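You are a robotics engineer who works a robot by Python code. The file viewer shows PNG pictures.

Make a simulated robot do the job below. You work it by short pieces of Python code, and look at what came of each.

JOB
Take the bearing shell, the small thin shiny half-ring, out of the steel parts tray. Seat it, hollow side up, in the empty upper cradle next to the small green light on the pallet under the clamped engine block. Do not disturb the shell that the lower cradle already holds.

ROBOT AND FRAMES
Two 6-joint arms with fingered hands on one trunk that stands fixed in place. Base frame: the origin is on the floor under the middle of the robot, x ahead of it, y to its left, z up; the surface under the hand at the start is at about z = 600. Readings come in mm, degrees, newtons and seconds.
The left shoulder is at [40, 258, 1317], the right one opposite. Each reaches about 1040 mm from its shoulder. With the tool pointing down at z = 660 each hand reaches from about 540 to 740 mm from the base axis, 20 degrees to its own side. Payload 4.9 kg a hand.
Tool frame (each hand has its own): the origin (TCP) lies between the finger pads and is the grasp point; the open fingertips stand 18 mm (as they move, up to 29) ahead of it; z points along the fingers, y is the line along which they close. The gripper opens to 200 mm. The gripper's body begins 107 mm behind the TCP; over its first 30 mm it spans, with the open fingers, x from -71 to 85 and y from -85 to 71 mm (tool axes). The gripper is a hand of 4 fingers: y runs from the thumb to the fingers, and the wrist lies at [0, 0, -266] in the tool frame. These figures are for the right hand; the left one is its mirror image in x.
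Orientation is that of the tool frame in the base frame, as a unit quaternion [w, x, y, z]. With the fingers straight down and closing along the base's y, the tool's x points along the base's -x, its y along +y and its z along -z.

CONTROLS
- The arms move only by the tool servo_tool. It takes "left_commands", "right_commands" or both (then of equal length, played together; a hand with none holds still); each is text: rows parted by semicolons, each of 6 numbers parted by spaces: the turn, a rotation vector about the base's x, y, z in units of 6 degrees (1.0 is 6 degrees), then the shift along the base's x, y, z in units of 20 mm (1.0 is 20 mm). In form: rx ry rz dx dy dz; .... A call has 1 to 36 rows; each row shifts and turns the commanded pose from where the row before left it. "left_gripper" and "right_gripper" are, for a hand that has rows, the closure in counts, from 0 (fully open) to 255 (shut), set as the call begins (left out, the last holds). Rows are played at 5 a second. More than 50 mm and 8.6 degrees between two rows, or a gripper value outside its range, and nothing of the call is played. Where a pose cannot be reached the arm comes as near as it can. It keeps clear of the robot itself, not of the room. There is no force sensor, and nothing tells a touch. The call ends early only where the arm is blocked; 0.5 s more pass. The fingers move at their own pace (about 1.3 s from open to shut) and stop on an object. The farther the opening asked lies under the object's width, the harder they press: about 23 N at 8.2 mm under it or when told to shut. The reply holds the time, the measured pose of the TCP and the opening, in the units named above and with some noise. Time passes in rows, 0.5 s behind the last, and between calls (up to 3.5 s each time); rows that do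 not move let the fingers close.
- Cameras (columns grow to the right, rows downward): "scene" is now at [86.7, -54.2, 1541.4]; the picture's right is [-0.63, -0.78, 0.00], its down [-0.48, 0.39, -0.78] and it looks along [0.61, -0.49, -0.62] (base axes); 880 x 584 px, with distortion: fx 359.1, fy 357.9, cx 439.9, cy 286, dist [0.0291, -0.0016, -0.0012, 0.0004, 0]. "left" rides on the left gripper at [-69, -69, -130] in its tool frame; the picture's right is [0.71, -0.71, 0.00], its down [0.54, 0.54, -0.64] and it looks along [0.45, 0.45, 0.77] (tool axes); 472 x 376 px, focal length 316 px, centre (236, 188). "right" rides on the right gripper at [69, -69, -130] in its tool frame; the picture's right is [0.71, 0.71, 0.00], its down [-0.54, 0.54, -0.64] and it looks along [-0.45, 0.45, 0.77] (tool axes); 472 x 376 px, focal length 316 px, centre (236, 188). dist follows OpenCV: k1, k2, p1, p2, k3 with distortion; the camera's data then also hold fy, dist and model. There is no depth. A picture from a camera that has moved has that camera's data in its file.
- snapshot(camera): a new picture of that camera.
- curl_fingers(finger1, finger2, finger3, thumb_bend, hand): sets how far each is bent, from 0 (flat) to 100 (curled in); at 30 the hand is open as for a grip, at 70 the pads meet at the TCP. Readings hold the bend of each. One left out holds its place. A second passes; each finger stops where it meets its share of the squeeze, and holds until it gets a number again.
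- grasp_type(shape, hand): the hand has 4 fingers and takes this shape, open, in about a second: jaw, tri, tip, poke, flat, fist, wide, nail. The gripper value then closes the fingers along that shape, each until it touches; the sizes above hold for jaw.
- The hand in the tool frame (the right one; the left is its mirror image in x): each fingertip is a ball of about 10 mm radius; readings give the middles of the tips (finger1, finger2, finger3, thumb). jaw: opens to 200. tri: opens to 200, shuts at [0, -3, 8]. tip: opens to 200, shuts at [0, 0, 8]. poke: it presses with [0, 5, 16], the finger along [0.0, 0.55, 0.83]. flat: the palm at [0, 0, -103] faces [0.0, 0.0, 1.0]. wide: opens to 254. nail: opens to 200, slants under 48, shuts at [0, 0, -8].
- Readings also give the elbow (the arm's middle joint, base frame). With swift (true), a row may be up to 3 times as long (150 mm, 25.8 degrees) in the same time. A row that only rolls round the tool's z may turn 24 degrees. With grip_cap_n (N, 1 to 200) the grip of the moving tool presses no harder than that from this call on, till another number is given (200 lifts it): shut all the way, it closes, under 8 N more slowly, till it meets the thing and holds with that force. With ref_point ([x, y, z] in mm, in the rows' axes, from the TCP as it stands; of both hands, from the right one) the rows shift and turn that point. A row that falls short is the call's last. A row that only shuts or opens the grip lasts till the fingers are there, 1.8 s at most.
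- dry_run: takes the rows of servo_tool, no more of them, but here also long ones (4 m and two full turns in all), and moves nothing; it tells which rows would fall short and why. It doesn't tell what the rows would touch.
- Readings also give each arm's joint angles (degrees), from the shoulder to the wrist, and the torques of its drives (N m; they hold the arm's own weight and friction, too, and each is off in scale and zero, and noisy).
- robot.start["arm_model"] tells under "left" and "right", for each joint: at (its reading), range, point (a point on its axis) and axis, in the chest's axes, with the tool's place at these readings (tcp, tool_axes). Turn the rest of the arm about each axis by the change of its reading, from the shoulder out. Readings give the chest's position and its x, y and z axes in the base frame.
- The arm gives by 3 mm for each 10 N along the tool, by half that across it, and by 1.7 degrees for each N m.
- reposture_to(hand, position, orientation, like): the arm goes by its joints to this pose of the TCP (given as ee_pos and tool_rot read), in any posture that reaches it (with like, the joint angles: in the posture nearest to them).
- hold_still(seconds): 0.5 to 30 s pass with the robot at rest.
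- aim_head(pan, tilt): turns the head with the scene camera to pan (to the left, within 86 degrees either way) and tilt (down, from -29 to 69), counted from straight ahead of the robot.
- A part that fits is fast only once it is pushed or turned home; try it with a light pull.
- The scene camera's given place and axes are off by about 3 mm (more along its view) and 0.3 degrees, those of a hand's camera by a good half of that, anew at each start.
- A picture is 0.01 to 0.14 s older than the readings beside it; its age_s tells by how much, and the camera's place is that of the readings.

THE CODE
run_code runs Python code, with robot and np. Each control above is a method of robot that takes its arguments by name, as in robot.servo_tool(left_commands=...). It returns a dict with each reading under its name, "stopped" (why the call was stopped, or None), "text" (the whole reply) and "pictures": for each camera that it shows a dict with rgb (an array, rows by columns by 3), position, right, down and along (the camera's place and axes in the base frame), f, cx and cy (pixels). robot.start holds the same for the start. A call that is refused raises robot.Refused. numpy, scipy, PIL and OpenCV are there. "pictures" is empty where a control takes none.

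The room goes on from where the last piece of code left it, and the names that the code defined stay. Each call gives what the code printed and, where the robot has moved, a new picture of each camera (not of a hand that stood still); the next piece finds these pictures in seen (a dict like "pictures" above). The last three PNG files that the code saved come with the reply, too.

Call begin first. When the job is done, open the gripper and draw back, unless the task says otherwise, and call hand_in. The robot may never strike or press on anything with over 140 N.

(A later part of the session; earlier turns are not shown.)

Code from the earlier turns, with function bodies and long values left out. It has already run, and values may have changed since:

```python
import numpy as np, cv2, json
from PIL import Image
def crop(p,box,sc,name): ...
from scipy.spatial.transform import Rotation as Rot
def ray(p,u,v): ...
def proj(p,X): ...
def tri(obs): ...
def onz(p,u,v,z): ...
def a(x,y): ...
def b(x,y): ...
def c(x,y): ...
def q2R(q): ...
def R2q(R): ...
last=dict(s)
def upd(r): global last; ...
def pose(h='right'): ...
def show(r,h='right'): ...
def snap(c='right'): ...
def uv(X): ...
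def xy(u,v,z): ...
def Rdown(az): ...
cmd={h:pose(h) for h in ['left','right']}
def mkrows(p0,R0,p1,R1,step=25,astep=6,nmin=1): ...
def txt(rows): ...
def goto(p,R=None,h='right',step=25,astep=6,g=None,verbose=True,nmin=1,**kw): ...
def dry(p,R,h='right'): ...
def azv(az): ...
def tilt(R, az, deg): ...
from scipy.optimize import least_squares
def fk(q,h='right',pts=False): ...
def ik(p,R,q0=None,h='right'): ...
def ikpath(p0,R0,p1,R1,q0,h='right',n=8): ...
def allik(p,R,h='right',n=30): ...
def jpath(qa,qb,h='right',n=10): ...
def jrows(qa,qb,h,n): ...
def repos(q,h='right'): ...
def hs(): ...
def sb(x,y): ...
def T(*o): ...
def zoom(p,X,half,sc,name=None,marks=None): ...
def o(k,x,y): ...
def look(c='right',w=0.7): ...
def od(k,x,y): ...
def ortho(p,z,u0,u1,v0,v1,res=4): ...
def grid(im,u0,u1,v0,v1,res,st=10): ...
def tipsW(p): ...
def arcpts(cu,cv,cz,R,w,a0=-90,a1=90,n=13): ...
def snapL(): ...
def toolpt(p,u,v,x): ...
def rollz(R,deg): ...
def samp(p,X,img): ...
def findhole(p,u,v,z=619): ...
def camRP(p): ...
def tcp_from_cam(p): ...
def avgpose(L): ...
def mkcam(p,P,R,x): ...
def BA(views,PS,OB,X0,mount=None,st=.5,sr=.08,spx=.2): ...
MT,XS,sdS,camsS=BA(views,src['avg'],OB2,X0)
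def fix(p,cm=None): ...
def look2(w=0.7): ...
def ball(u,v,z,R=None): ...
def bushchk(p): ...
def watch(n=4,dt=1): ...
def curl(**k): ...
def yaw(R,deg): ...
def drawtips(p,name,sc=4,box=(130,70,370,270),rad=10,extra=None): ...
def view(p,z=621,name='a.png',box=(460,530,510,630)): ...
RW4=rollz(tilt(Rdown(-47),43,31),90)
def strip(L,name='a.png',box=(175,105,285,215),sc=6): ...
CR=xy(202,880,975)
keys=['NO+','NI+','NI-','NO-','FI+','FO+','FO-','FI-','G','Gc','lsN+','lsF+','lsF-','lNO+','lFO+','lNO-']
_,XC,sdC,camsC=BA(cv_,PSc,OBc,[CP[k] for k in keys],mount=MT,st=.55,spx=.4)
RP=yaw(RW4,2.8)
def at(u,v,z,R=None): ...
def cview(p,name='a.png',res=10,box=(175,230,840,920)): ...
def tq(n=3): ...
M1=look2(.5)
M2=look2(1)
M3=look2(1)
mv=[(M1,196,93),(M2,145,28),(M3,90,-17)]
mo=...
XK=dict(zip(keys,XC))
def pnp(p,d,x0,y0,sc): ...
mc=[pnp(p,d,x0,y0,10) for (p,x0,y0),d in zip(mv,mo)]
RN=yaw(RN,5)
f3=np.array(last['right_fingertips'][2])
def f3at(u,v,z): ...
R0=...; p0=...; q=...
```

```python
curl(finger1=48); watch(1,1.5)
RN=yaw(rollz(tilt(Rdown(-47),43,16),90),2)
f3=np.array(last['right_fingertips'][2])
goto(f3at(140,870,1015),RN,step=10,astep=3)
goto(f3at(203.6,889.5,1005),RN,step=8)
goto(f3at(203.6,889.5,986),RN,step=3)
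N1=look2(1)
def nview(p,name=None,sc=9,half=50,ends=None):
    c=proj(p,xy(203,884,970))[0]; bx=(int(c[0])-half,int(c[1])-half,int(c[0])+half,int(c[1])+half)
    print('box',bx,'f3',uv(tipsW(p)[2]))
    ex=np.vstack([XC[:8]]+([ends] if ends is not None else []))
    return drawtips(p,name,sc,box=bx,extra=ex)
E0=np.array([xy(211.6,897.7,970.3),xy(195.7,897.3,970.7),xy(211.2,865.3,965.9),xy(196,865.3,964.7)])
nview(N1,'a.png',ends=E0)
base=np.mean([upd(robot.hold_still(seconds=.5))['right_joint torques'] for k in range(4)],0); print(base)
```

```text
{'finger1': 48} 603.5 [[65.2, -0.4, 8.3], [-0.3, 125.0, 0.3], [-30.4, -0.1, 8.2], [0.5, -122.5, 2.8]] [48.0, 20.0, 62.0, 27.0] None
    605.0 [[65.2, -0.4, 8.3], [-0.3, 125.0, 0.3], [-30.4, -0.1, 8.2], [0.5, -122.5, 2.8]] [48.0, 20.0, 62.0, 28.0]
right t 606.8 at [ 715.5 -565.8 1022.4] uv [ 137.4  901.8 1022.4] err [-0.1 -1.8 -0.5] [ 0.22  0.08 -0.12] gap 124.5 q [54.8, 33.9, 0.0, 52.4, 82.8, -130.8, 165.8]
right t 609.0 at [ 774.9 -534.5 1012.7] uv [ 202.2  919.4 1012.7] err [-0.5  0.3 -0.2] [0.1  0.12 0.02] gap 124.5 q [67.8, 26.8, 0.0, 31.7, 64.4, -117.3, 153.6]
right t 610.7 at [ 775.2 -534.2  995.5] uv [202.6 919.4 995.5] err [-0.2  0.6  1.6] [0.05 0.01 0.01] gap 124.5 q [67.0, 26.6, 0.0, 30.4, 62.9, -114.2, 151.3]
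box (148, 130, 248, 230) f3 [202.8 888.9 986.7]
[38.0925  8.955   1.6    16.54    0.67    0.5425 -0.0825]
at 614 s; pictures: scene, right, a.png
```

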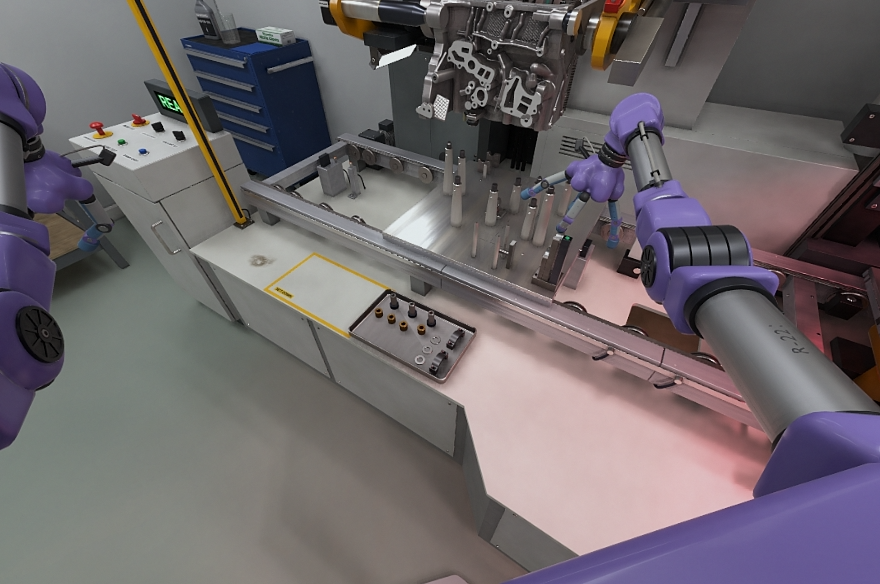

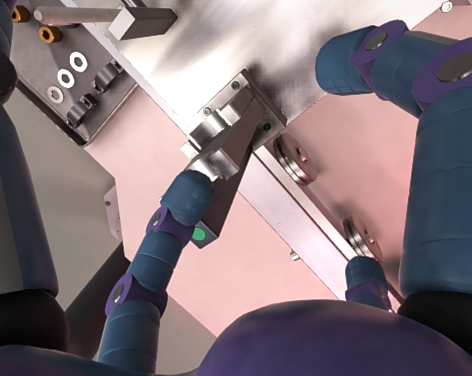

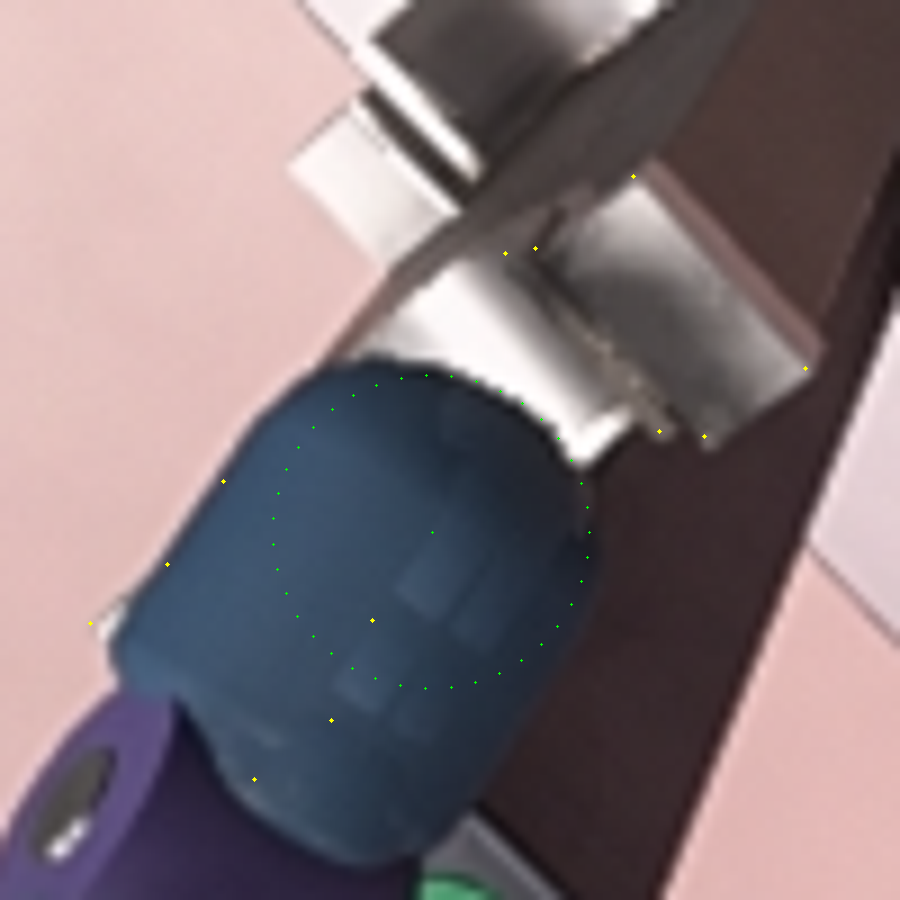

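```python
L=[]
for z in (982,980,979,978,977):
    goto(f3at(203.6,889.8,z),RN,step=1); d=tq(2); p=look2(.5); L.append(nview(p,None,sc=6,half=36,ends=E0))
    if d[0]<-1.2 or d[3]<-.8 or abs(d[5])>.15 or abs(d[4])>.15: print('touch',z); break
while len(L)<6: L.append(L[0]*0)
Image.fromarray(np.vstack([np.hstack(L[:3]),np.hstack(L[3:])])).save('a.png')
```

```text
right t 615.0 at [ 774.2 -535.1  989.7] uv [201.3 919.4 989.7] err [-1.4 -0.  -0.2] [0.05 0.01 0.01] gap 124.5 q [66.8, 26.6, 0.0, 30.1, 62.5, -113.5, 150.8]
   dtau [-0.08  0.29 -0.01  0.08  0.01 -0.02  0.  ] [65.2, -0.4, 8.3] [-30.4, -0.1, 8.2]
box (160, 148, 232, 220) f3 [202.9 889.  981.9]
right t 617.3 at [ 774.7 -534.4  988.6] uv [202.1 919.2 988.6] err [-0.9  0.7  0.7] [0.05 0.01 0.01] gap 124.5 q [66.7, 26.6, 0.0, 29.9, 62.4, -113.2, 150.6]
   dtau [-0.1  -0.06  0.    0.13 -0.02 -0.02  0.  ] [65.2, -0.4, 8.3] [-30.4, -0.1, 8.2]
box (160, 149, 232, 221) f3 [203.2 888.6 980.2]
right t 619.2 at [ 774.7 -534.7  987.3] uv [201.9 919.4 987.3] err [-0.9  0.4  0.4] [0.05 0.01 0.01] gap 124.5 q [66.7, 26.6, 0.0, 29.8, 62.3, -113.0, 150.5]
   dtau [-0.11 -0.29 -0.03  0.1   0.   -0.01  0.  ] [65.2, -0.4, 8.3] [-30.4, -0.1, 8.2]
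box (159, 150, 231, 222) f3 [203.3 888.8 979.7]
right t 621.2 at [ 774.8 -534.2  986. ] uv [202.3 919.1 986. ] err [-0.8  0.9  0.1] [0.05 0.01 0.01] gap 124.5 q [66.7, 26.6, 0.0, 29.7, 62.3, -112.9, 150.4]
   dtau [-0.12 -0.24  0.06  0.12 -0.01 -0.01 -0.01] [65.2, -0.4, 8.3] [-30.4, -0.1, 8.2]
box (159, 151, 231, 223) f3 [203.4 888.8 978. ]
right t 623.2 at [ 775.2 -535.   986.2] uv [202.1 920.  986.2] err [-0.4  0.1  1.3] [0.05 0.01 0.01] gap 124.5 q [66.7, 26.6, 0.0, 29.6, 62.2, -112.7, 150.3]
   dtau [-0.2  -0.36  0.08  0.17 -0.04 -0.02 -0.  ] [65.2, -0.4, 8.3] [-30.4, -0.1, 8.2]
box (158, 151, 230, 223) f3 [203.3 889.2 977.8]
at 625 s; pictures: scene, right, a.png
```

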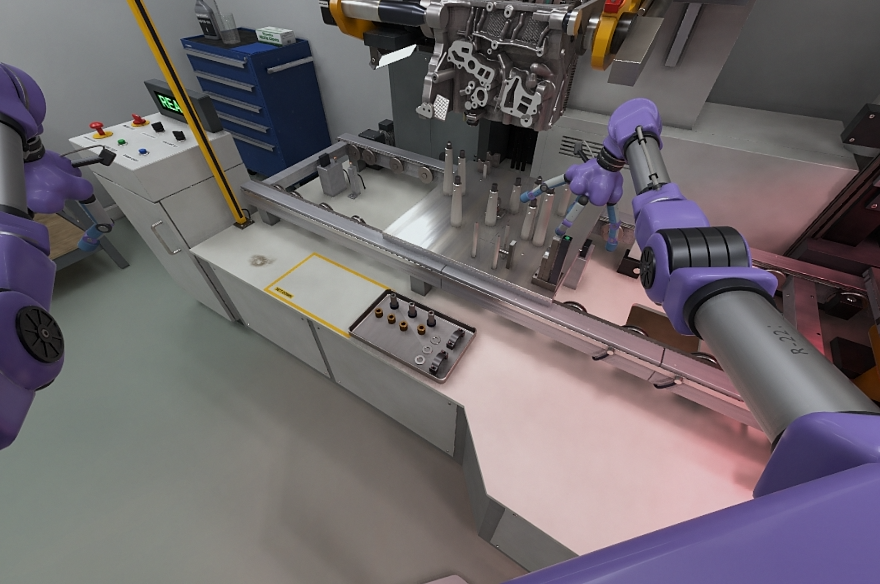

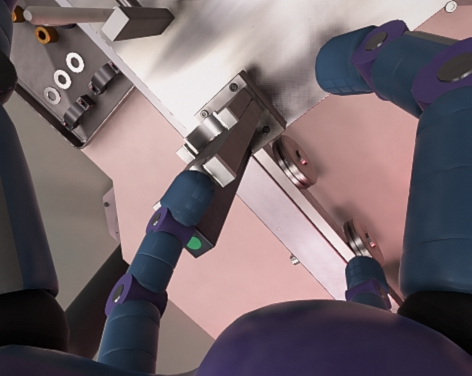

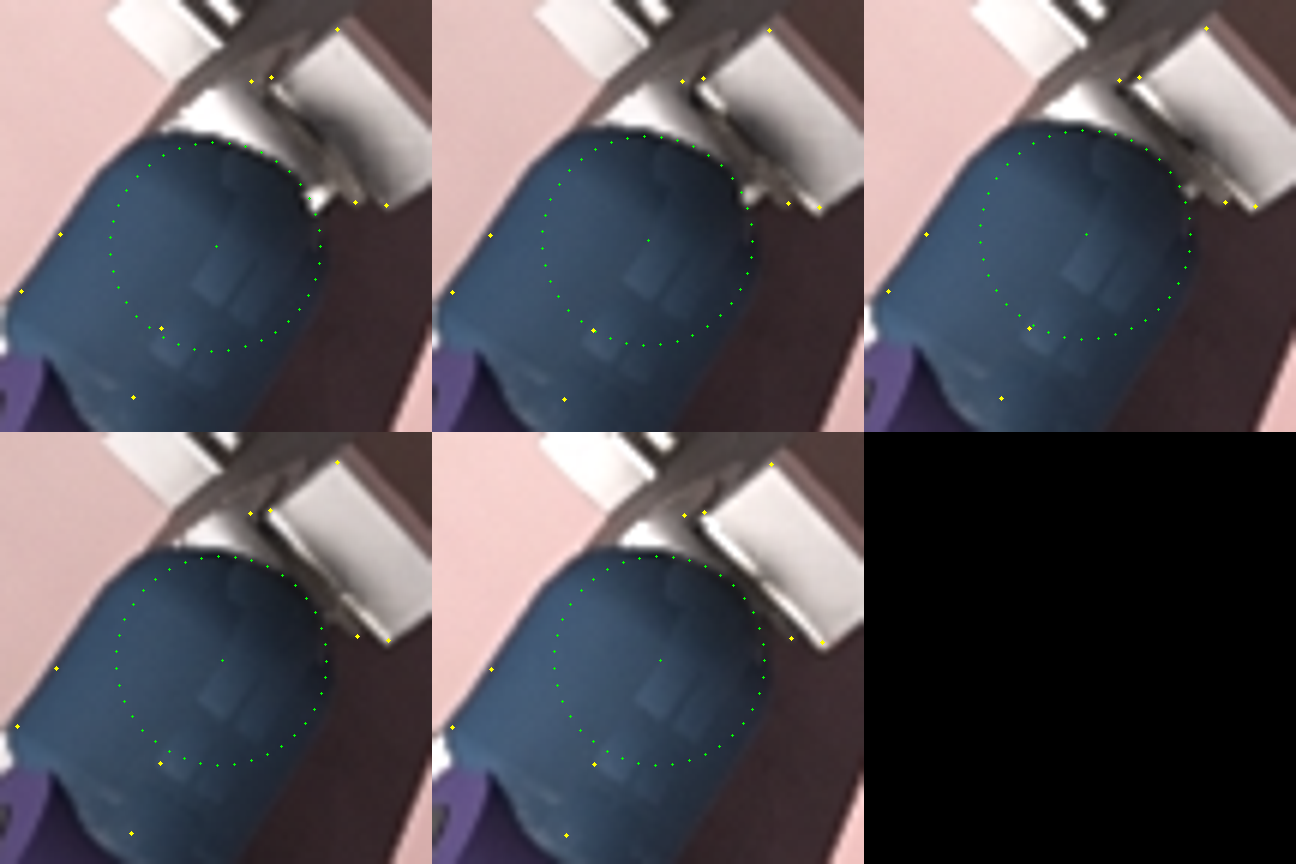

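```python
def press(v,z):
    goto(f3at(203.4,v,z),RN,step=.5); d=tq(2); p=look2(.5); print('f3',uv(tipsW(p)[2]))
    goto(f3at(203.4,v-2,z+3),RN,step=1); goto(f3at(203.4,v-3,996),RN,step=4)
    return p
def measure(name='a.png'):
    goto(f3at(185,845,1000),RN,step=8); p=look2(1)
    bx=(188,218,848,915); ims=[grid(ortho(p,z,*bx,res=14),*bx,14,st=5) for z in (972.8,967.9)]
    for X in XC[:8]:
        u,v,_=uv(X); cv2.circle(ims[0],(int((bx[1]-u)*14),int((bx[3]-v)*14)),3,(255,0,0),-1)
    Image.fromarray(np.hstack(ims)).save(name); print('cam',uv(p['position'])); return p
goto(f3at(203.4,890.8,978),RN,step=.5)
Pp=press(891,976.5)
O1=measure()
```

```text
right t 625.8 at [ 775.7 -535.5  987.6] uv [202.1 920.7 987.6] err [-0.4  0.4  1.7] [0.05 0.01 0.01] gap 124.5 q [66.8, 26.6, 0.0, 29.4, 62.2, -112.7, 150.2]
right t 626.7 at [ 774.6 -534.4  984.4] uv [202.  919.1 984.4] err [-1.6  1.7  0. ] [0.1  0.12 0.02] gap 124.5 q [66.8, 26.6, 0.0, 29.3, 62.0, -112.5, 150.0]
   dtau [-0.09  0.1  -0.08  0.02 -0.01 -0.02  0.01] [65.2, -0.4, 8.3] [-30.4, -0.1, 8.2]
f3 [203.1 890.  976.4]
right t 629.5 at [ 774.6 -535.1  987.5] uv [201.6 919.6 987.5] err [-0.3 -0.5  0.1] [0.05 0.01 0.01] gap 124.5 q [66.3, 26.6, 0.0, 30.4, 62.6, -113.4, 150.8]
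right t 630.9 at [ 773.3 -534.8 1004.2] uv [ 200.8  918.5 1004.2] err [-0.9 -0.9  0.3] [ 0.07  0.02 -0.14] gap 124.5 q [66.2, 26.9, 0.0, 33.0, 64.7, -116.8, 153.5]
right t 632.5 at [ 730.9 -515.2 1007.8] uv [ 183.2  875.3 1007.8] err [-0.5 -0.2 -0.1] [-0.09 -0.04 -0.12] gap 124.5 q [52.7, 29.7, 0.0, 56.1, 80.4, -130.0, 169.2]
cam [ 214.2  943.  1151.1]
at 634 s; pictures: scene, right, a.png
```

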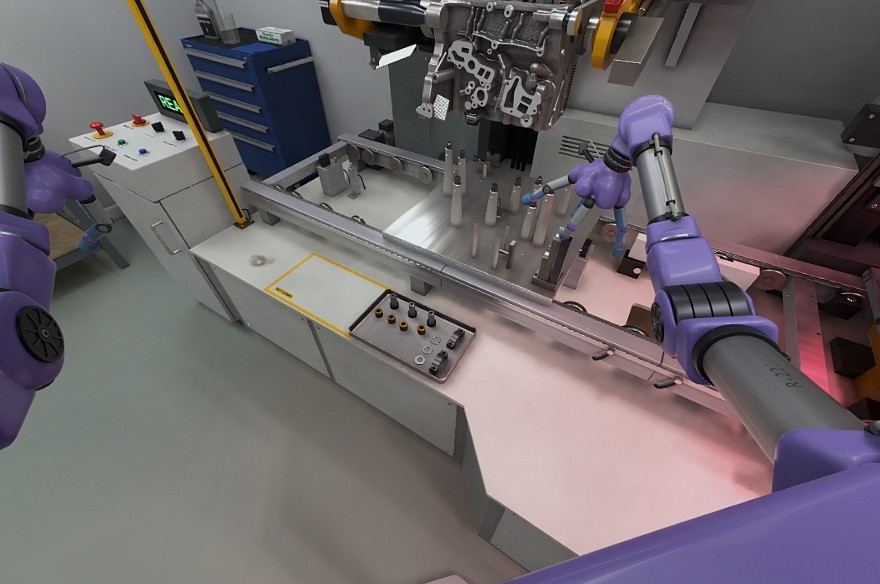

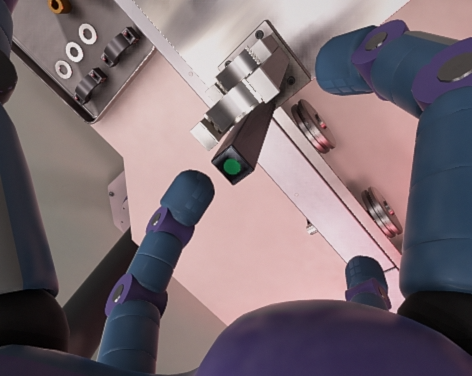

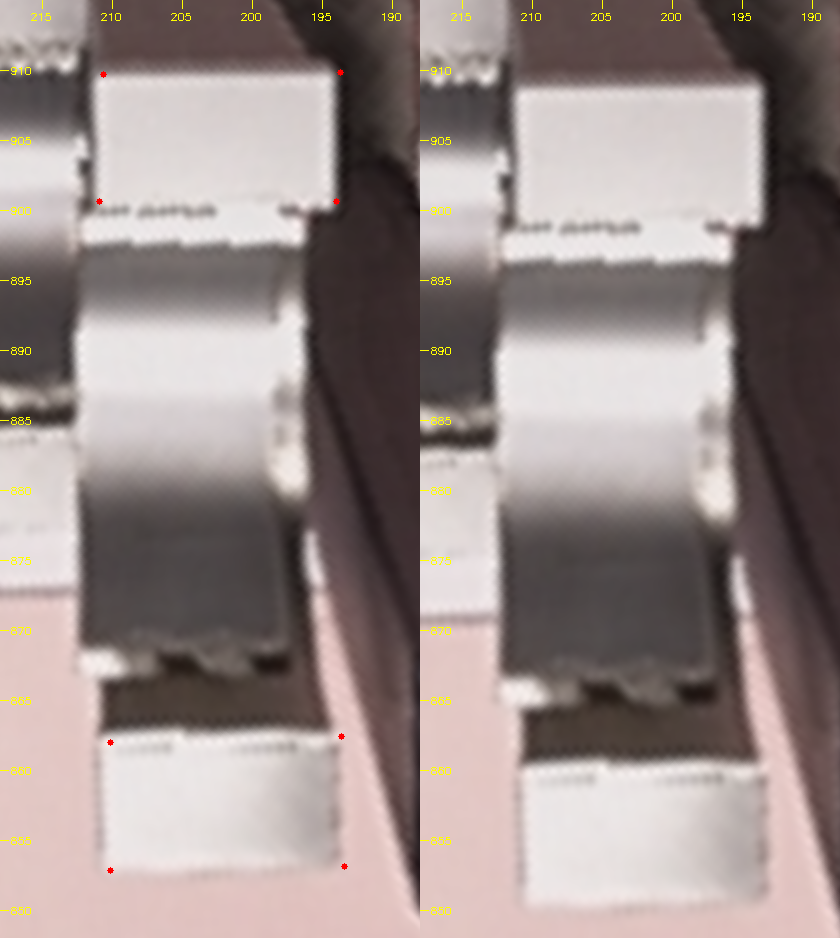

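```python
def approach(v):
    goto(f3at(203.6,v-3,996),RN,step=8); goto(f3at(203.6,v,982),RN,step=3); goto(f3at(203.6,v,979),RN,step=1)
approach(891.3)
Pp=press(891.3,975.2); nview(Pp,'b.png',ends=E0)
O2=measure()
```

```text
right t 635.2 at [ 774.6 -533.5 1004.2] uv [ 202.7  918.5 1004.2] err [0.  0.5 0.3] [0.2  0.07 0.03] gap 124.5 q [67.3, 26.7, 0.0, 31.3, 63.9, -116.0, 152.7]
right t 636.4 at [ 774.7 -535.7  990.3] uv [201.2 920.1 990.3] err [-1.9  0.5  0.4] [ 0.22  0.08 -0.12] gap 124.5 q [67.6, 26.5, 0.0, 28.7, 61.8, -112.8, 150.1]
right t 637.3 at [ 775.3 -536.3  987.1] uv [201.3 921.  987.1] err [-1.3 -0.1  0.2] [0.05 0.01 0.01] gap 124.5 q [67.5, 26.6, 0.0, 28.3, 61.5, -112.2, 149.5]
right t 639.3 at [ 775.4 -537.7  982.7] uv [200.4 922.1 982.7] err [-1.1 -1.4 -0.4] [ 0.12  0.12 -0.13] gap 124.5 q [67.3, 26.6, 0.0, 28.1, 61.3, -111.6, 149.1]
   dtau [-0.31  0.08  0.    0.12 -0.08  0.02 -0.01] [65.2, -0.4, 8.3] [-30.6, 1.5, 6.7]
f3 [202.8 892.3 975.5]
right t 641.9 at [ 775.4 -534.2  984.5] uv [202.8 919.5 984.5] err [ 0.3  0.6 -1.6] [ 0.18 -0.02 -0.14] gap 124.5 q [66.8, 26.6, 0.0, 29.4, 62.1, -112.6, 150.1]
right t 643.3 at [ 775.1 -535.5 1004.4] uv [ 201.7  920.3 1004.4] err [ 0.7 -1.4  0.5] [ 0.16 -0.03  0.01] gap 124.5 q [67.3, 26.8, 0.0, 31.2, 63.7, -115.8, 152.5]
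box (139, 141, 239, 241) f3 [202.8 892.3 975.5]
right t 644.9 at [ 729.6 -514.6 1007.9] uv [ 182.6  873.9 1007.9] err [-1.8  0.4  0. ] [-0.02 -0.21 -0.07] gap 124.5 q [52.6, 29.8, 0.0, 56.3, 80.5, -130.1, 169.3]
cam [ 213.3  942.7 1151.5]
at 646 s; pictures: scene, b.png, a.png
```

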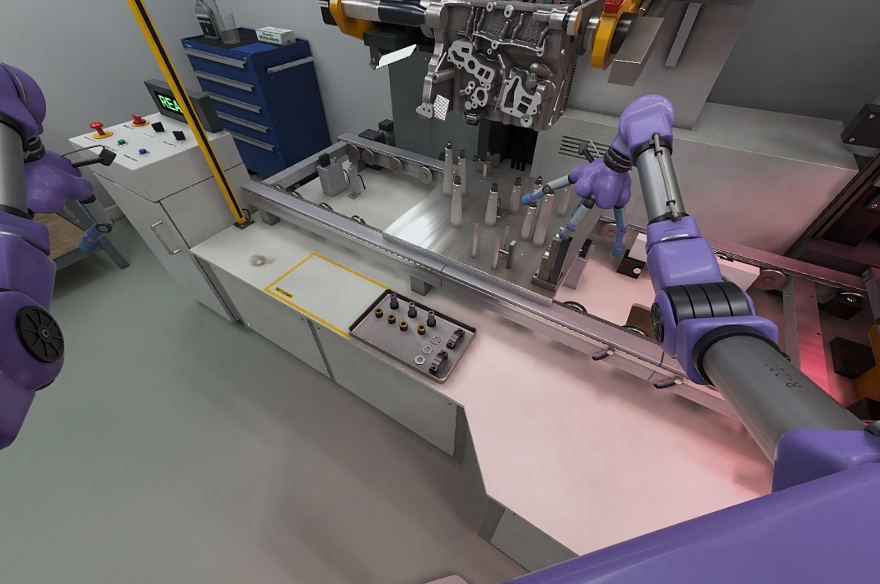

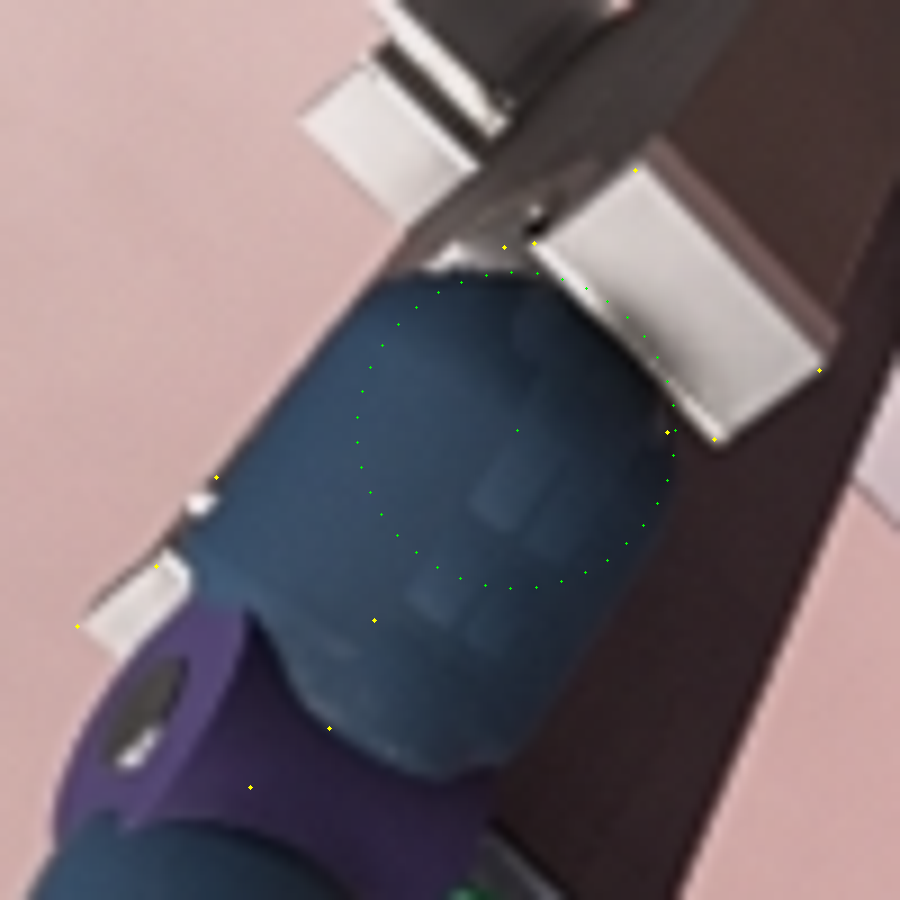

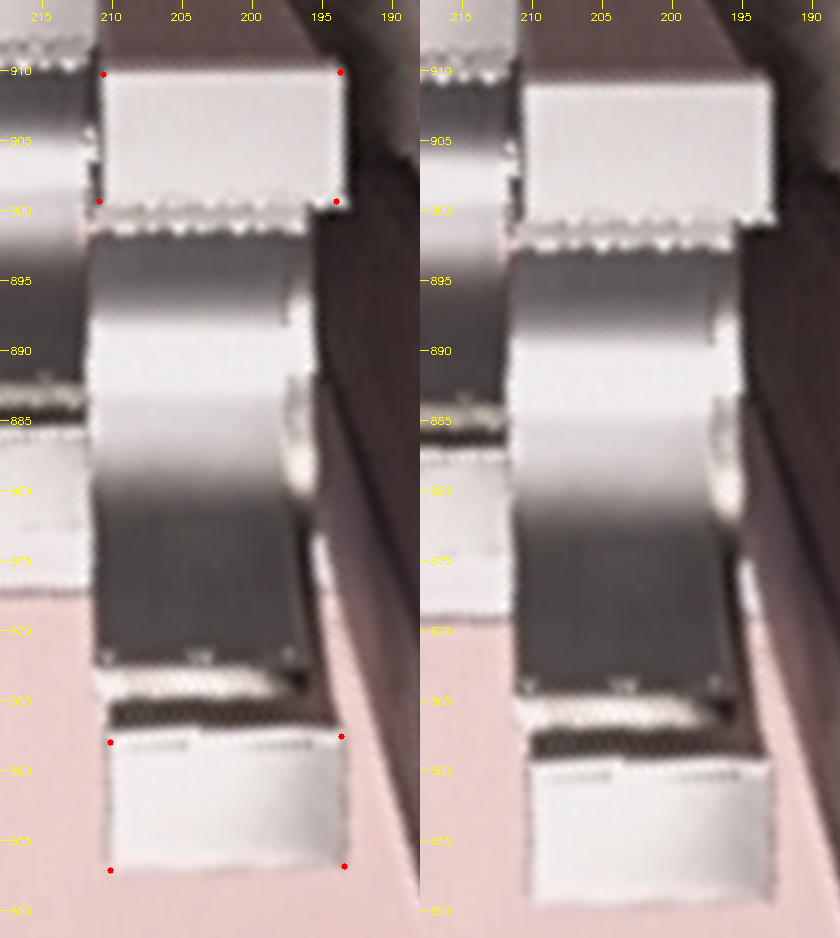

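```python
goto(f3at(120,860,1005),RN,step=10); O3=look2(1)
goto(f3at(225,848,1005),RN,step=10); O4=look2(1)
EL=np.array([xy(211.5,898.3,967.9),xy(195.9,898.3,967.9),xy(211.5,864.5,967.9),xy(195.9,864.5,967.9)])
LS=np.array([XK[k] for k in ('lsN+','lsF+','lsF-')])
zoom(O3,xy(203,881,968),50,11,'a.png',marks=[XC[:8],EL])
zoom(O4,xy(208,881,945),62,9,'b.png',marks=[XC[:8],EL,LS])
# lower cradle, before and after, rectified at its shell's end height
bx=(205,235,845,918)
Image.fromarray(np.hstack([grid(ortho(p,901,*bx,res=10),*bx,10,st=5) for p in (camsC[2],camsC[4],O4,O2)])).save('c.png')
```

```text
right t 647.7 at [ 693.6 -569.5 1014.3] uv [ 118.9  889.5 1014.3] err [-0.5  0.8  1.4] [ 0.16 -0.03  0.01] gap 124.5 q [49.6, 36.6, 0.0, 58.2, 87.9, -131.9, 168.2]
right t 651.4 at [ 762.2 -490.6 1014.2] uv [ 222.8  878.6 1014.2] err [-0.5 -0.7  1.3] [0.14 0.22 0.04] gap 124.5 q [58.6, 25.5, 0.0, 48.5, 73.1, -126.5, 166.1]
a.png origin 93 -12 scale 11
b.png origin 208 78 scale 9
at 652 s; pictures: scene, right, a.png, b.png, c.png
```

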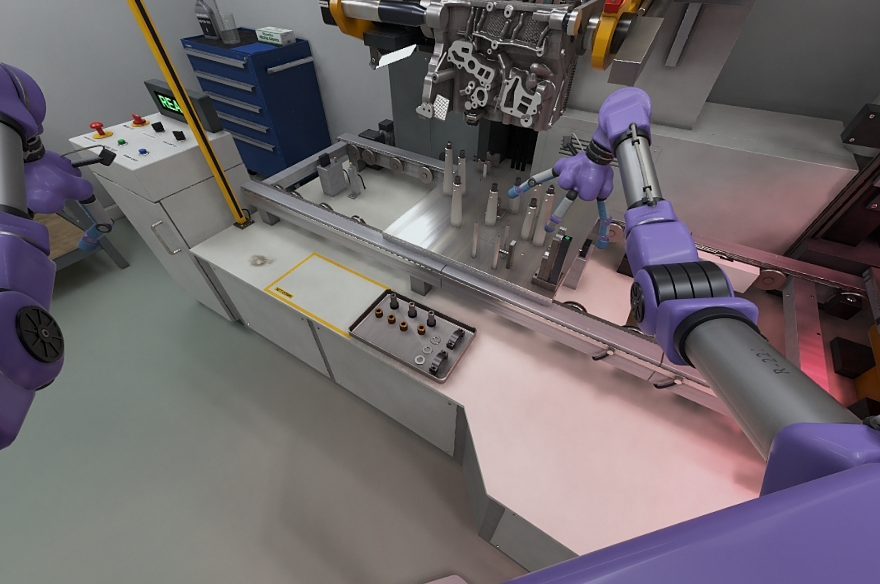

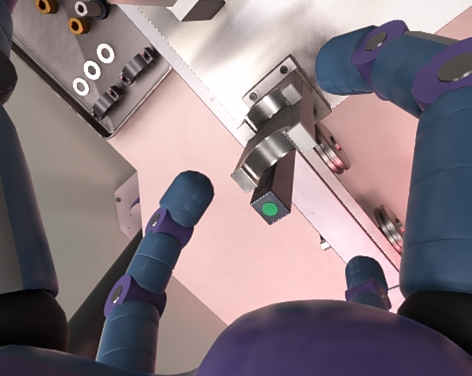

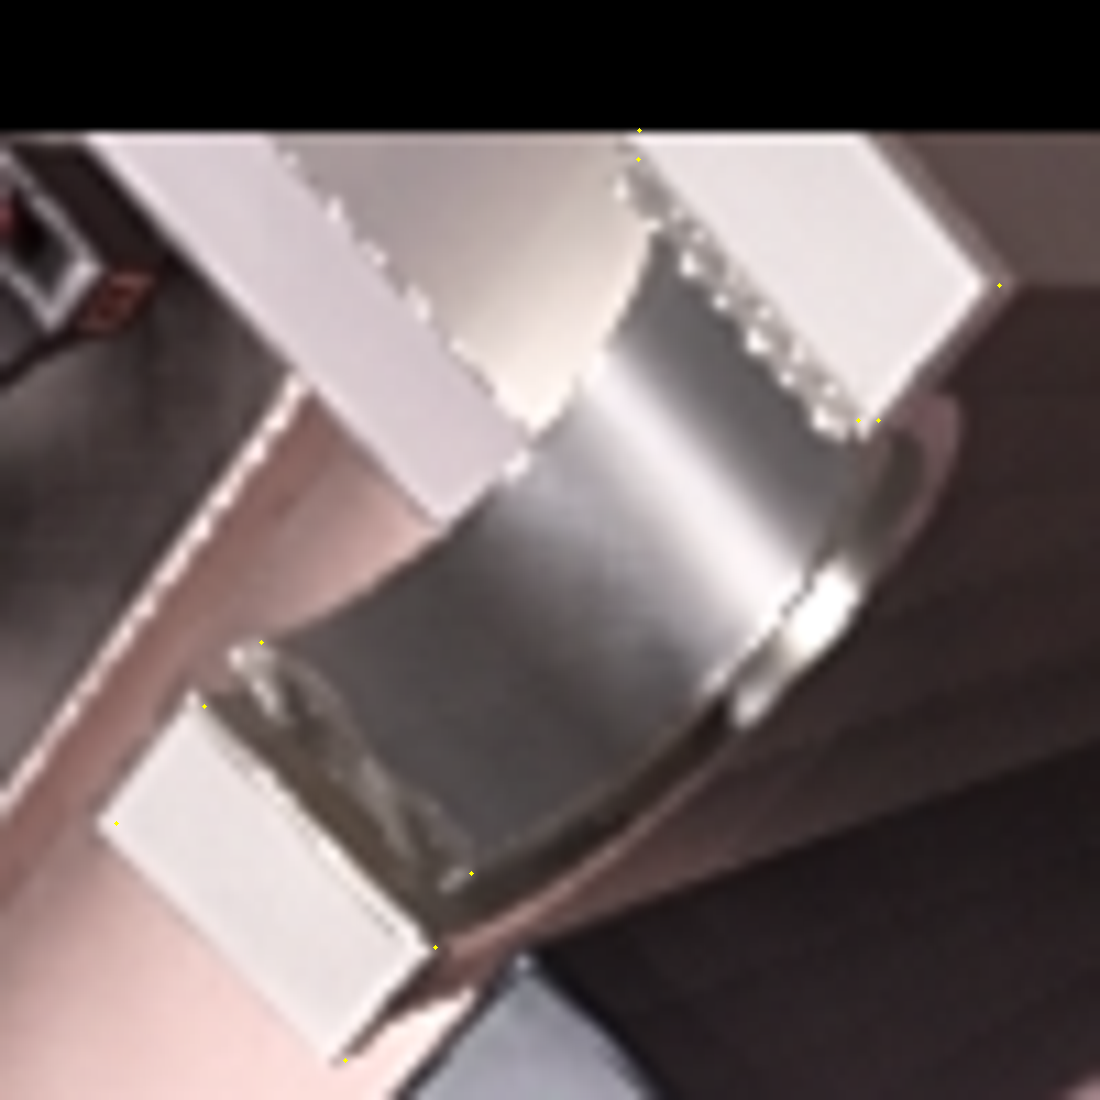

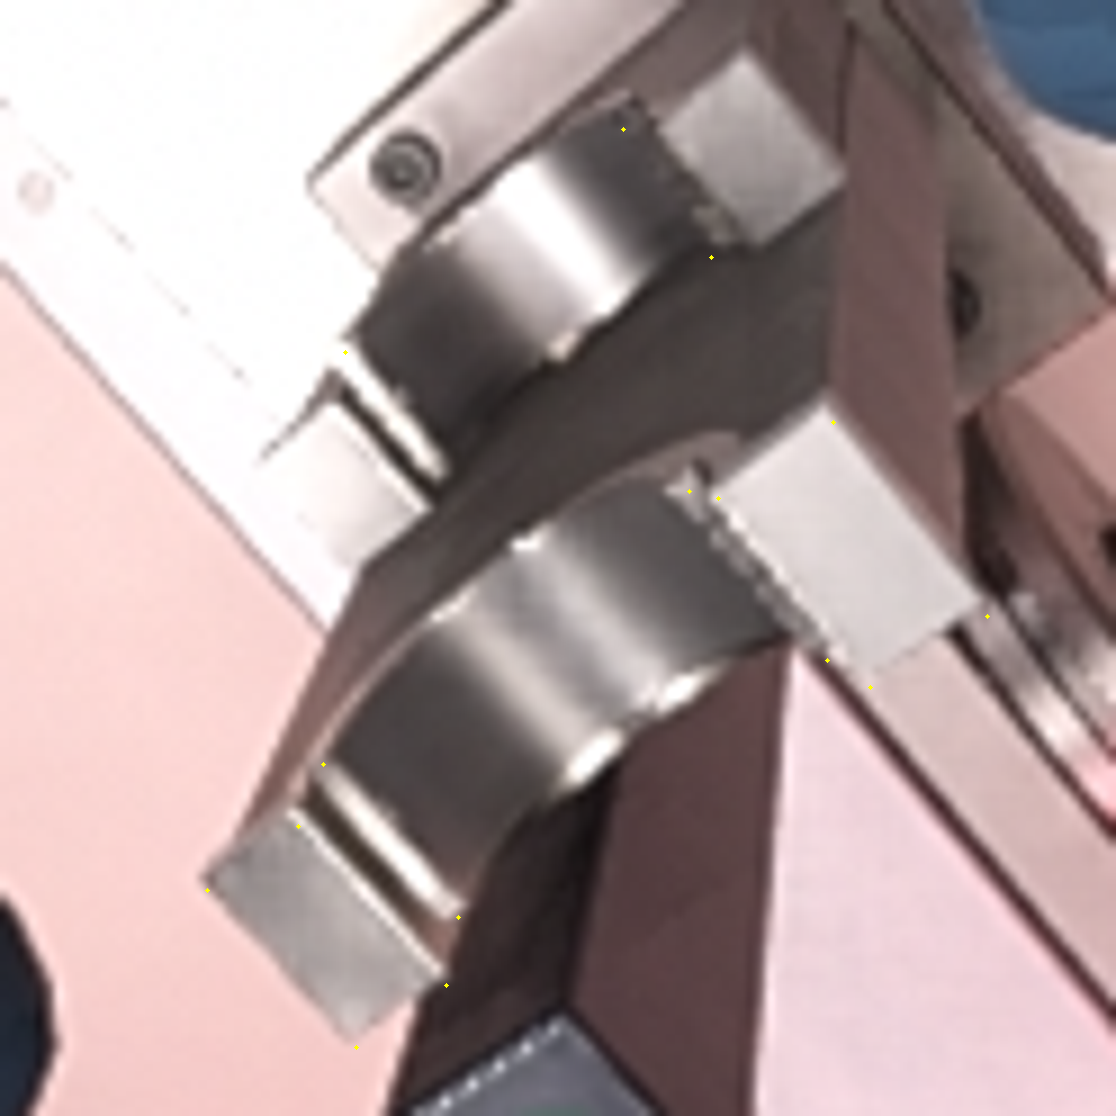

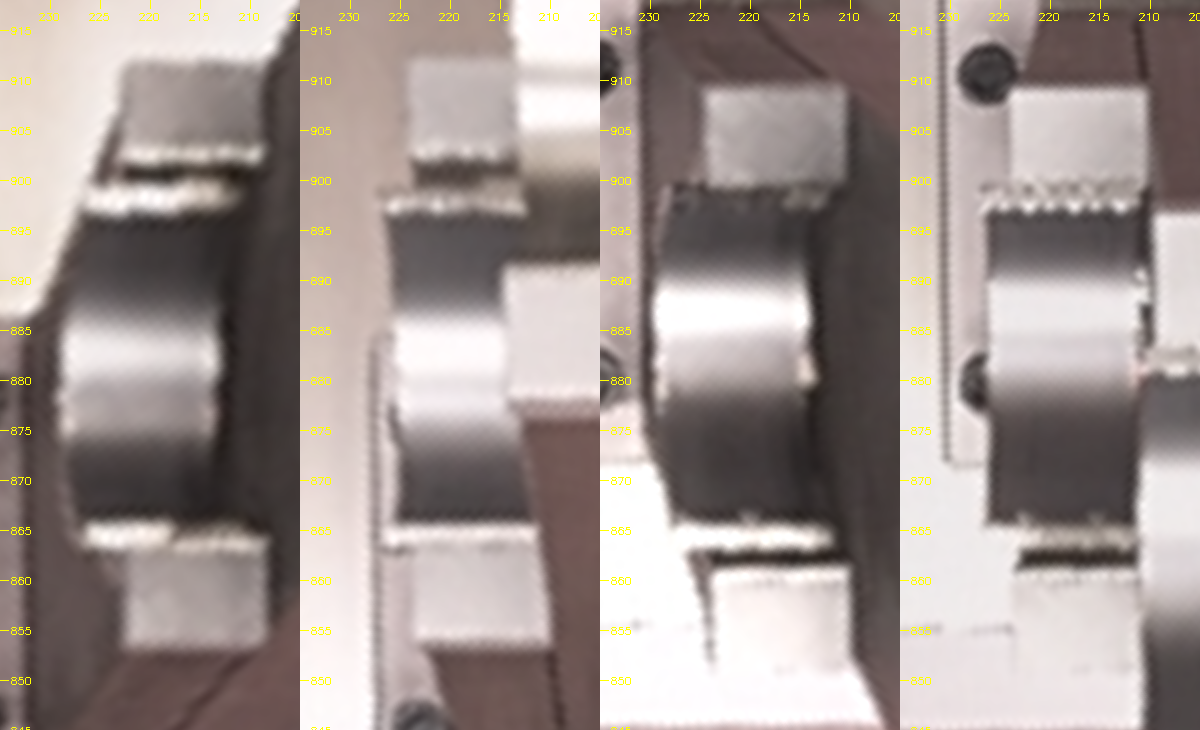

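```python
r=robot.hold_still(seconds=0.5)
print(r['text'])
```

```text
t: 652.9
left_ee_pos: [796.5, 519.8, 1112.7]
left_tool_rot: [0.05, -0.019, 0.984, 0.167]
left_finger_gap: 129.0
left_shape: fingers
left_bend: [2.0, 62.0, 2.0, 62.0]
left_fingertips: [[-139.8, 0.5, -10.1], [0.1, 30.2, 8.0], [140.2, 0.0, -9.8], [-0.3, -29.7, 7.5]]
left_joint angles: [74.5, 14.1, 0.0, 35.8, 122.0, 125.2, -149.0]
left_joint torques: [31.76, 1.28, 3.12, 13.56, -0.5, -1.07, -0.42]
left_elbow: [397.8, 347.1, 1253.4]
right_ee_pos: [761.9, -490.3, 1014.0]
right_tool_rot: [-0.129, 0.915, -0.378, 0.053]
right_finger_gap: 124.5
right_shape: fingers
right_bend: [48.0, 20.0, 62.0, 28.0]
right_fingertips: [[65.2, -0.4, 8.3], [-0.3, 125.0, 0.3], [-29.4, -0.5, 7.3], [0.5, -122.5, 2.8]]
right_joint angles: [58.4, 25.5, 0.0, 48.8, 73.2, -126.6, 166.2]
right_joint torques: [37.0, 10.71, 1.68, 15.86, 0.63, 0.57, -0.1]
right_elbow: [344.8, -417.2, 1168.3]
chest position: [-1.1, -0.7, 1317.3]
chest axes: [[1.0, 0.0, 0.0], [0.0, 1.0, 0.0], [0.0, 0.0, 1.0]]
head pan, tilt: [-14.9, 45.1]
at 653 s; pictures: scene
```

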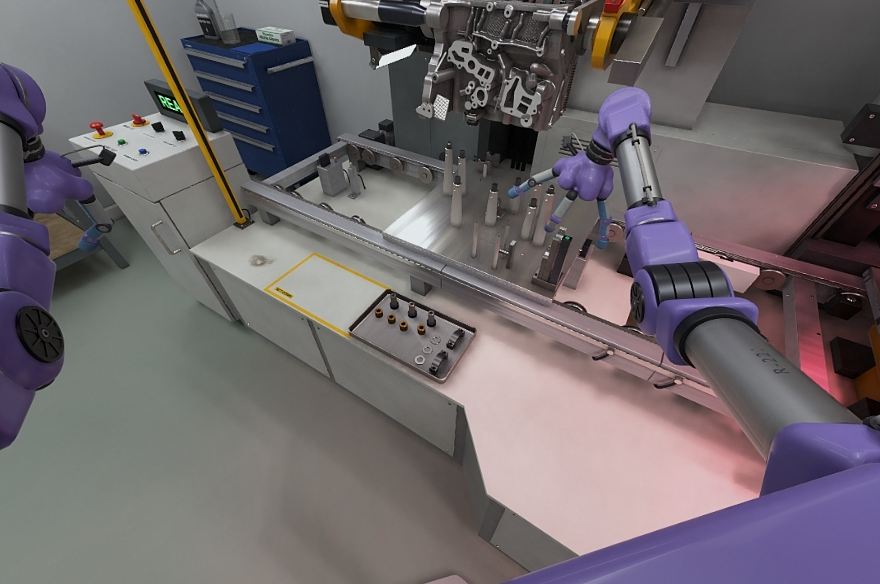

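```python
p0,R0=cmd['right']
print(p0, uv(p0), R0.as_quat(), (R0*RW4.inv()).as_rotvec(degrees=True))
print(dry(p0+np.array([0,0,35.]),R0))
print(dry(xy(215,830,1050),yaw(RW4,12)))
print(dry(xy(300,730,1050),yaw(RW4,30)))
```

```text
[ 762.71904552 -489.90054693 1012.85478217] [ 223.7  878.5 1012.9] [ 0.9148884  -0.37895918  0.05325924 -0.12857918] [-10.42040216  10.79064232   1.98856331]
every row is in reach
right fingertips at the last pose, as now bent (base frame): [[810.0, -534.0, 1040.0], [677.0, -575.0, 1014.0], [742.0, -467.0, 1041.0], [846.0, -406.0, 1079.0]]
every row is in reach
right fingertips at the last pose, as now bent (base frame): [[778.0, -494.0, 1043.0], [661.0, -548.0, 986.0], [701.0, -440.0, 1044.0], [784.0, -373.0, 1111.0]]
every row is in reach
right fingertips at the last pose, as now bent (base frame): [[780.0, -344.0, 1043.0], [685.0, -431.0, 986.0], [689.0, -316.0, 1044.0], [748.0, -227.0, 1111.0]]
at 653 s; pictures: scene
```

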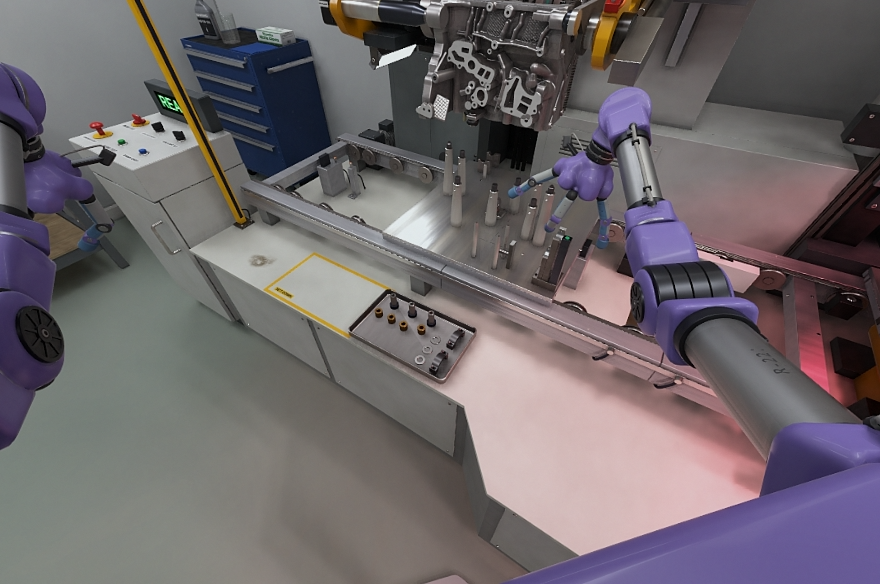

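```python
p0,R0=cmd['right']
goto(p0+np.array([0,0,42.]),R0,step=10)
t=dry(xy(225,820,1060),yaw(R0,12)); print(t)
if t.startswith('every row'):
    goto(xy(225,820,1060),yaw(R0,12),step=15,astep=3)
    pA=snap('right')
    t=dry(xy(300,730,1060),yaw(R0,28)); print(t)
    if t.startswith('every row'):
        goto(xy(300,730,1060),yaw(R0,28),step=18,astep=3)
```

```text
right t 654.4 at [ 762.  -489.4 1055.8] uv [ 223.5  877.6 1055.8] err [-0.7  0.5  0.9] [ 0.07  0.02 -0.14] gap 124.5 q [61.5, 25.6, 0.0, 49.6, 76.6, -132.9, 171.1]
right hand would fall short: row 1, 2 (row 1: joint 6 at its end (1 is at the shoulder); short by 12.0 mm and 2.0 degrees; another posture of the arm reaches the last pose)
right fingertips at the last pose, as now bent (base frame): [[779.0, -480.0, 1053.0], [658.0, -547.0, 1026.0], [699.0, -428.0, 1053.0], [788.0, -347.0, 1092.0]]
at 654 s; pictures: scene, right
```

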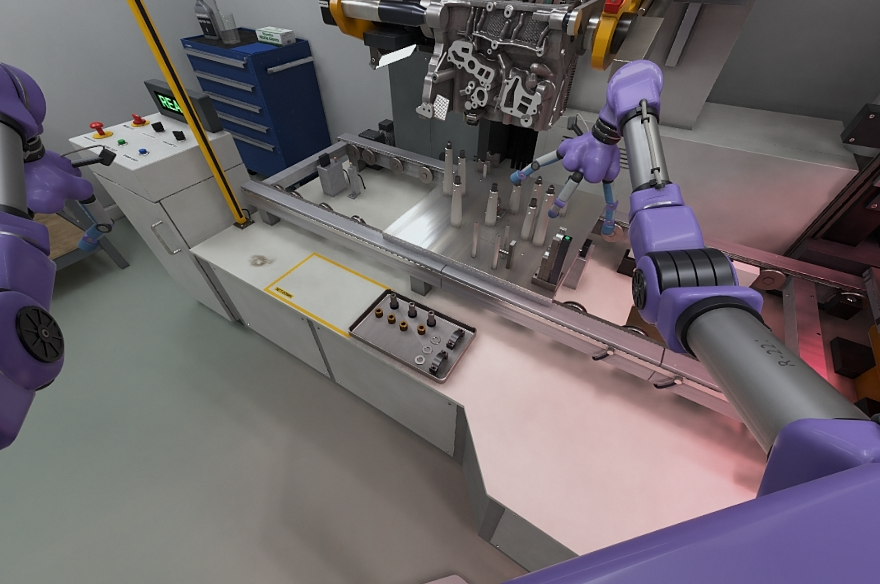

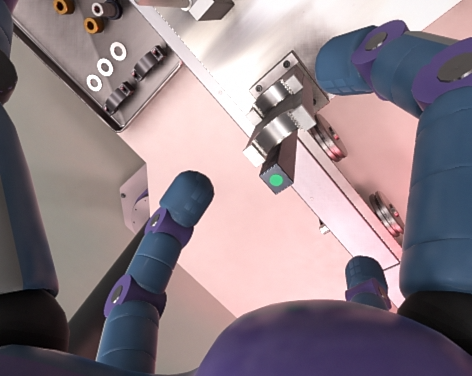

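```python
ok=False
for z in (1070,1065,1060,1055,1050):
    t=dry(xy(215,830,z),yaw(RW4,12)); print(z,t)
    if t.startswith('every row'):
        ok=True;break
if ok:
    goto(xy(215,830,z),yaw(RW4,12),step=12,astep=2.5)
    print(dry(xy(250,740,z),yaw(RW4,30)))
    print(dry(xy(300,730,z),yaw(RW4,30)))
```

```text
1070 every row is in reach
right fingertips at the last pose, as now bent (base frame): [[778.0, -494.0, 1063.0], [661.0, -548.0, 1006.0], [701.0, -440.0, 1063.0], [784.0, -373.0, 1131.0]]
right t 656.4 at [ 722.2 -459.6 1072.8] uv [ 214.7  828.7 1072.8] err [-1.1  0.8  2.8] [ 0.28 -0.01 -0.13] gap 124.5 q [48.8, 34.1, 0.0, 66.4, 102.7, -131.4, 169.5]
right hand would fall short: row 3 (row 3: joint 6 at its end (1 is at the shoulder); short by 22.0 mm and 4.0 degrees; no clear posture reaches the last pose from here; it does with the tool turned by [14.0, -4.0, 0.0] degrees about the base axes)
right fingertips at the last pose, as now bent (base frame): [[751.0, -386.0, 1063.0], [656.0, -473.0, 1006.0], [660.0, -358.0, 1064.0], [719.0, -268.0, 1131.0]]
every row is in reach
right fingertips at the last pose, as now bent (base frame): [[780.0, -344.0, 1063.0], [685.0, -431.0, 1006.0], [689.0, -316.0, 1064.0], [748.0, -227.0, 1131.0]]
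at 656 s; pictures: scene, right
```

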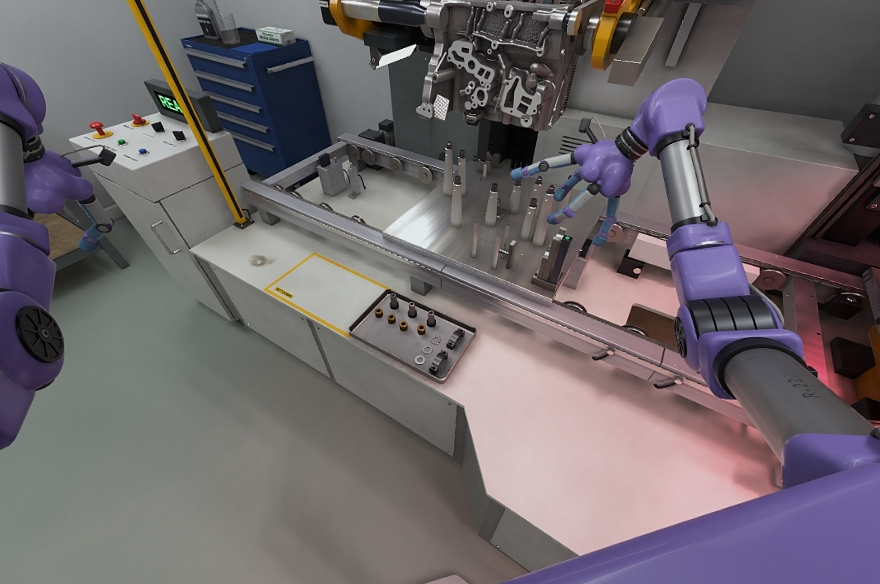

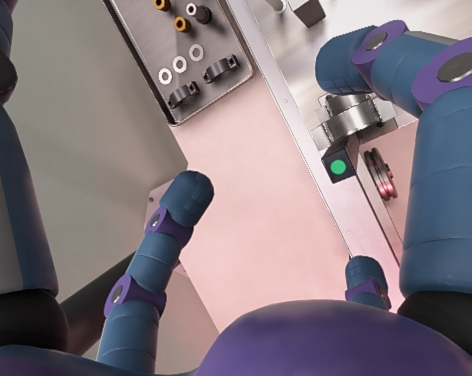

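```python
goto(xy(300,730,1070),yaw(RW4,30),step=18,astep=3)
t=dry(xy(370,620,1020),yaw(RW4,30)); print(t)
if t.startswith('every row'):
    goto(xy(370,620,1020),yaw(RW4,30),step=20,astep=3)
r=upd(robot.grasp_type(shape='jaw',hand='right'))
print(r['text'])
```

```text
right t 658.5 at [ 717.4 -329.8 1067.9] uv [ 299.8  730.5 1067.9] err [ 0.1 -0.5 -2.1] [ 0.41 -0.24  0.  ] gap 124.5 q [49.6, 22.1, 0.0, 70.4, 108.8, -146.2, 172.5]
right hand would fall short: row 1, 2, 3 (row 1: joint 6 at its end (1 is at the shoulder); short by 46.0 mm and 0.0 degrees; another posture of the arm reaches the last pose)
right fingertips at the last pose, as now bent (base frame): [[756.0, -216.0, 1013.0], [661.0, -303.0, 956.0], [665.0, -188.0, 1014.0], [724.0, -99.0, 1081.0]]
t: 659.4
left_ee_pos: [796.5, 519.8, 1112.7]
left_tool_rot: [0.05, -0.019, 0.984, 0.167]
left_finger_gap: 129.0
left_shape: fingers
left_bend: [2.0, 62.0, 2.0, 62.0]
left_fingertips: [[-139.8, 0.5, -10.1], [0.1, 30.2, 8.0], [140.2, 0.0, -9.8], [-0.3, -29.7, 7.5]]
left_joint angles: [74.5, 14.1, 0.0, 35.8, 122.0, 125.2, -149.0]
left_joint torques: [31.36, 1.72, 2.93, 13.38, -0.44, -1.1, -0.45]
left_elbow: [397.8, 347.1, 1253.4]
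right_ee_pos: [717.5, -330.1, 1067.9]
right_tool_rot: [-0.268, 0.952, -0.142, 0.041]
right_finger_gap: 194.4
right_shape: jaw
right_bend: [30.0, 30.0, 31.0, 32.0]
right_fingertips: [[109.0, 0.0, 8.3], [0.1, 110.6, 8.2], [-107.7, 0.4, 10.0], [0.1, -110.2, 8.6]]
right_joint angles: [49.6, 22.2, 0.0, 70.3, 108.9, -146.2, 172.5]
right_joint torques: [34.76, 10.16, 1.48, 14.27, 1.07, 0.94, -0.09]
right_elbow: [324.5, -398.4, 1119.7]
chest position: [-1.1, -0.7, 1317.3]
chest axes: [[1.0, 0.0, 0.0], [0.0, 1.0, 0.0], [0.0, 0.0, 1.0]]
head pan, tilt: [-14.9, 45.1]
at 659 s; pictures: scene, right
```

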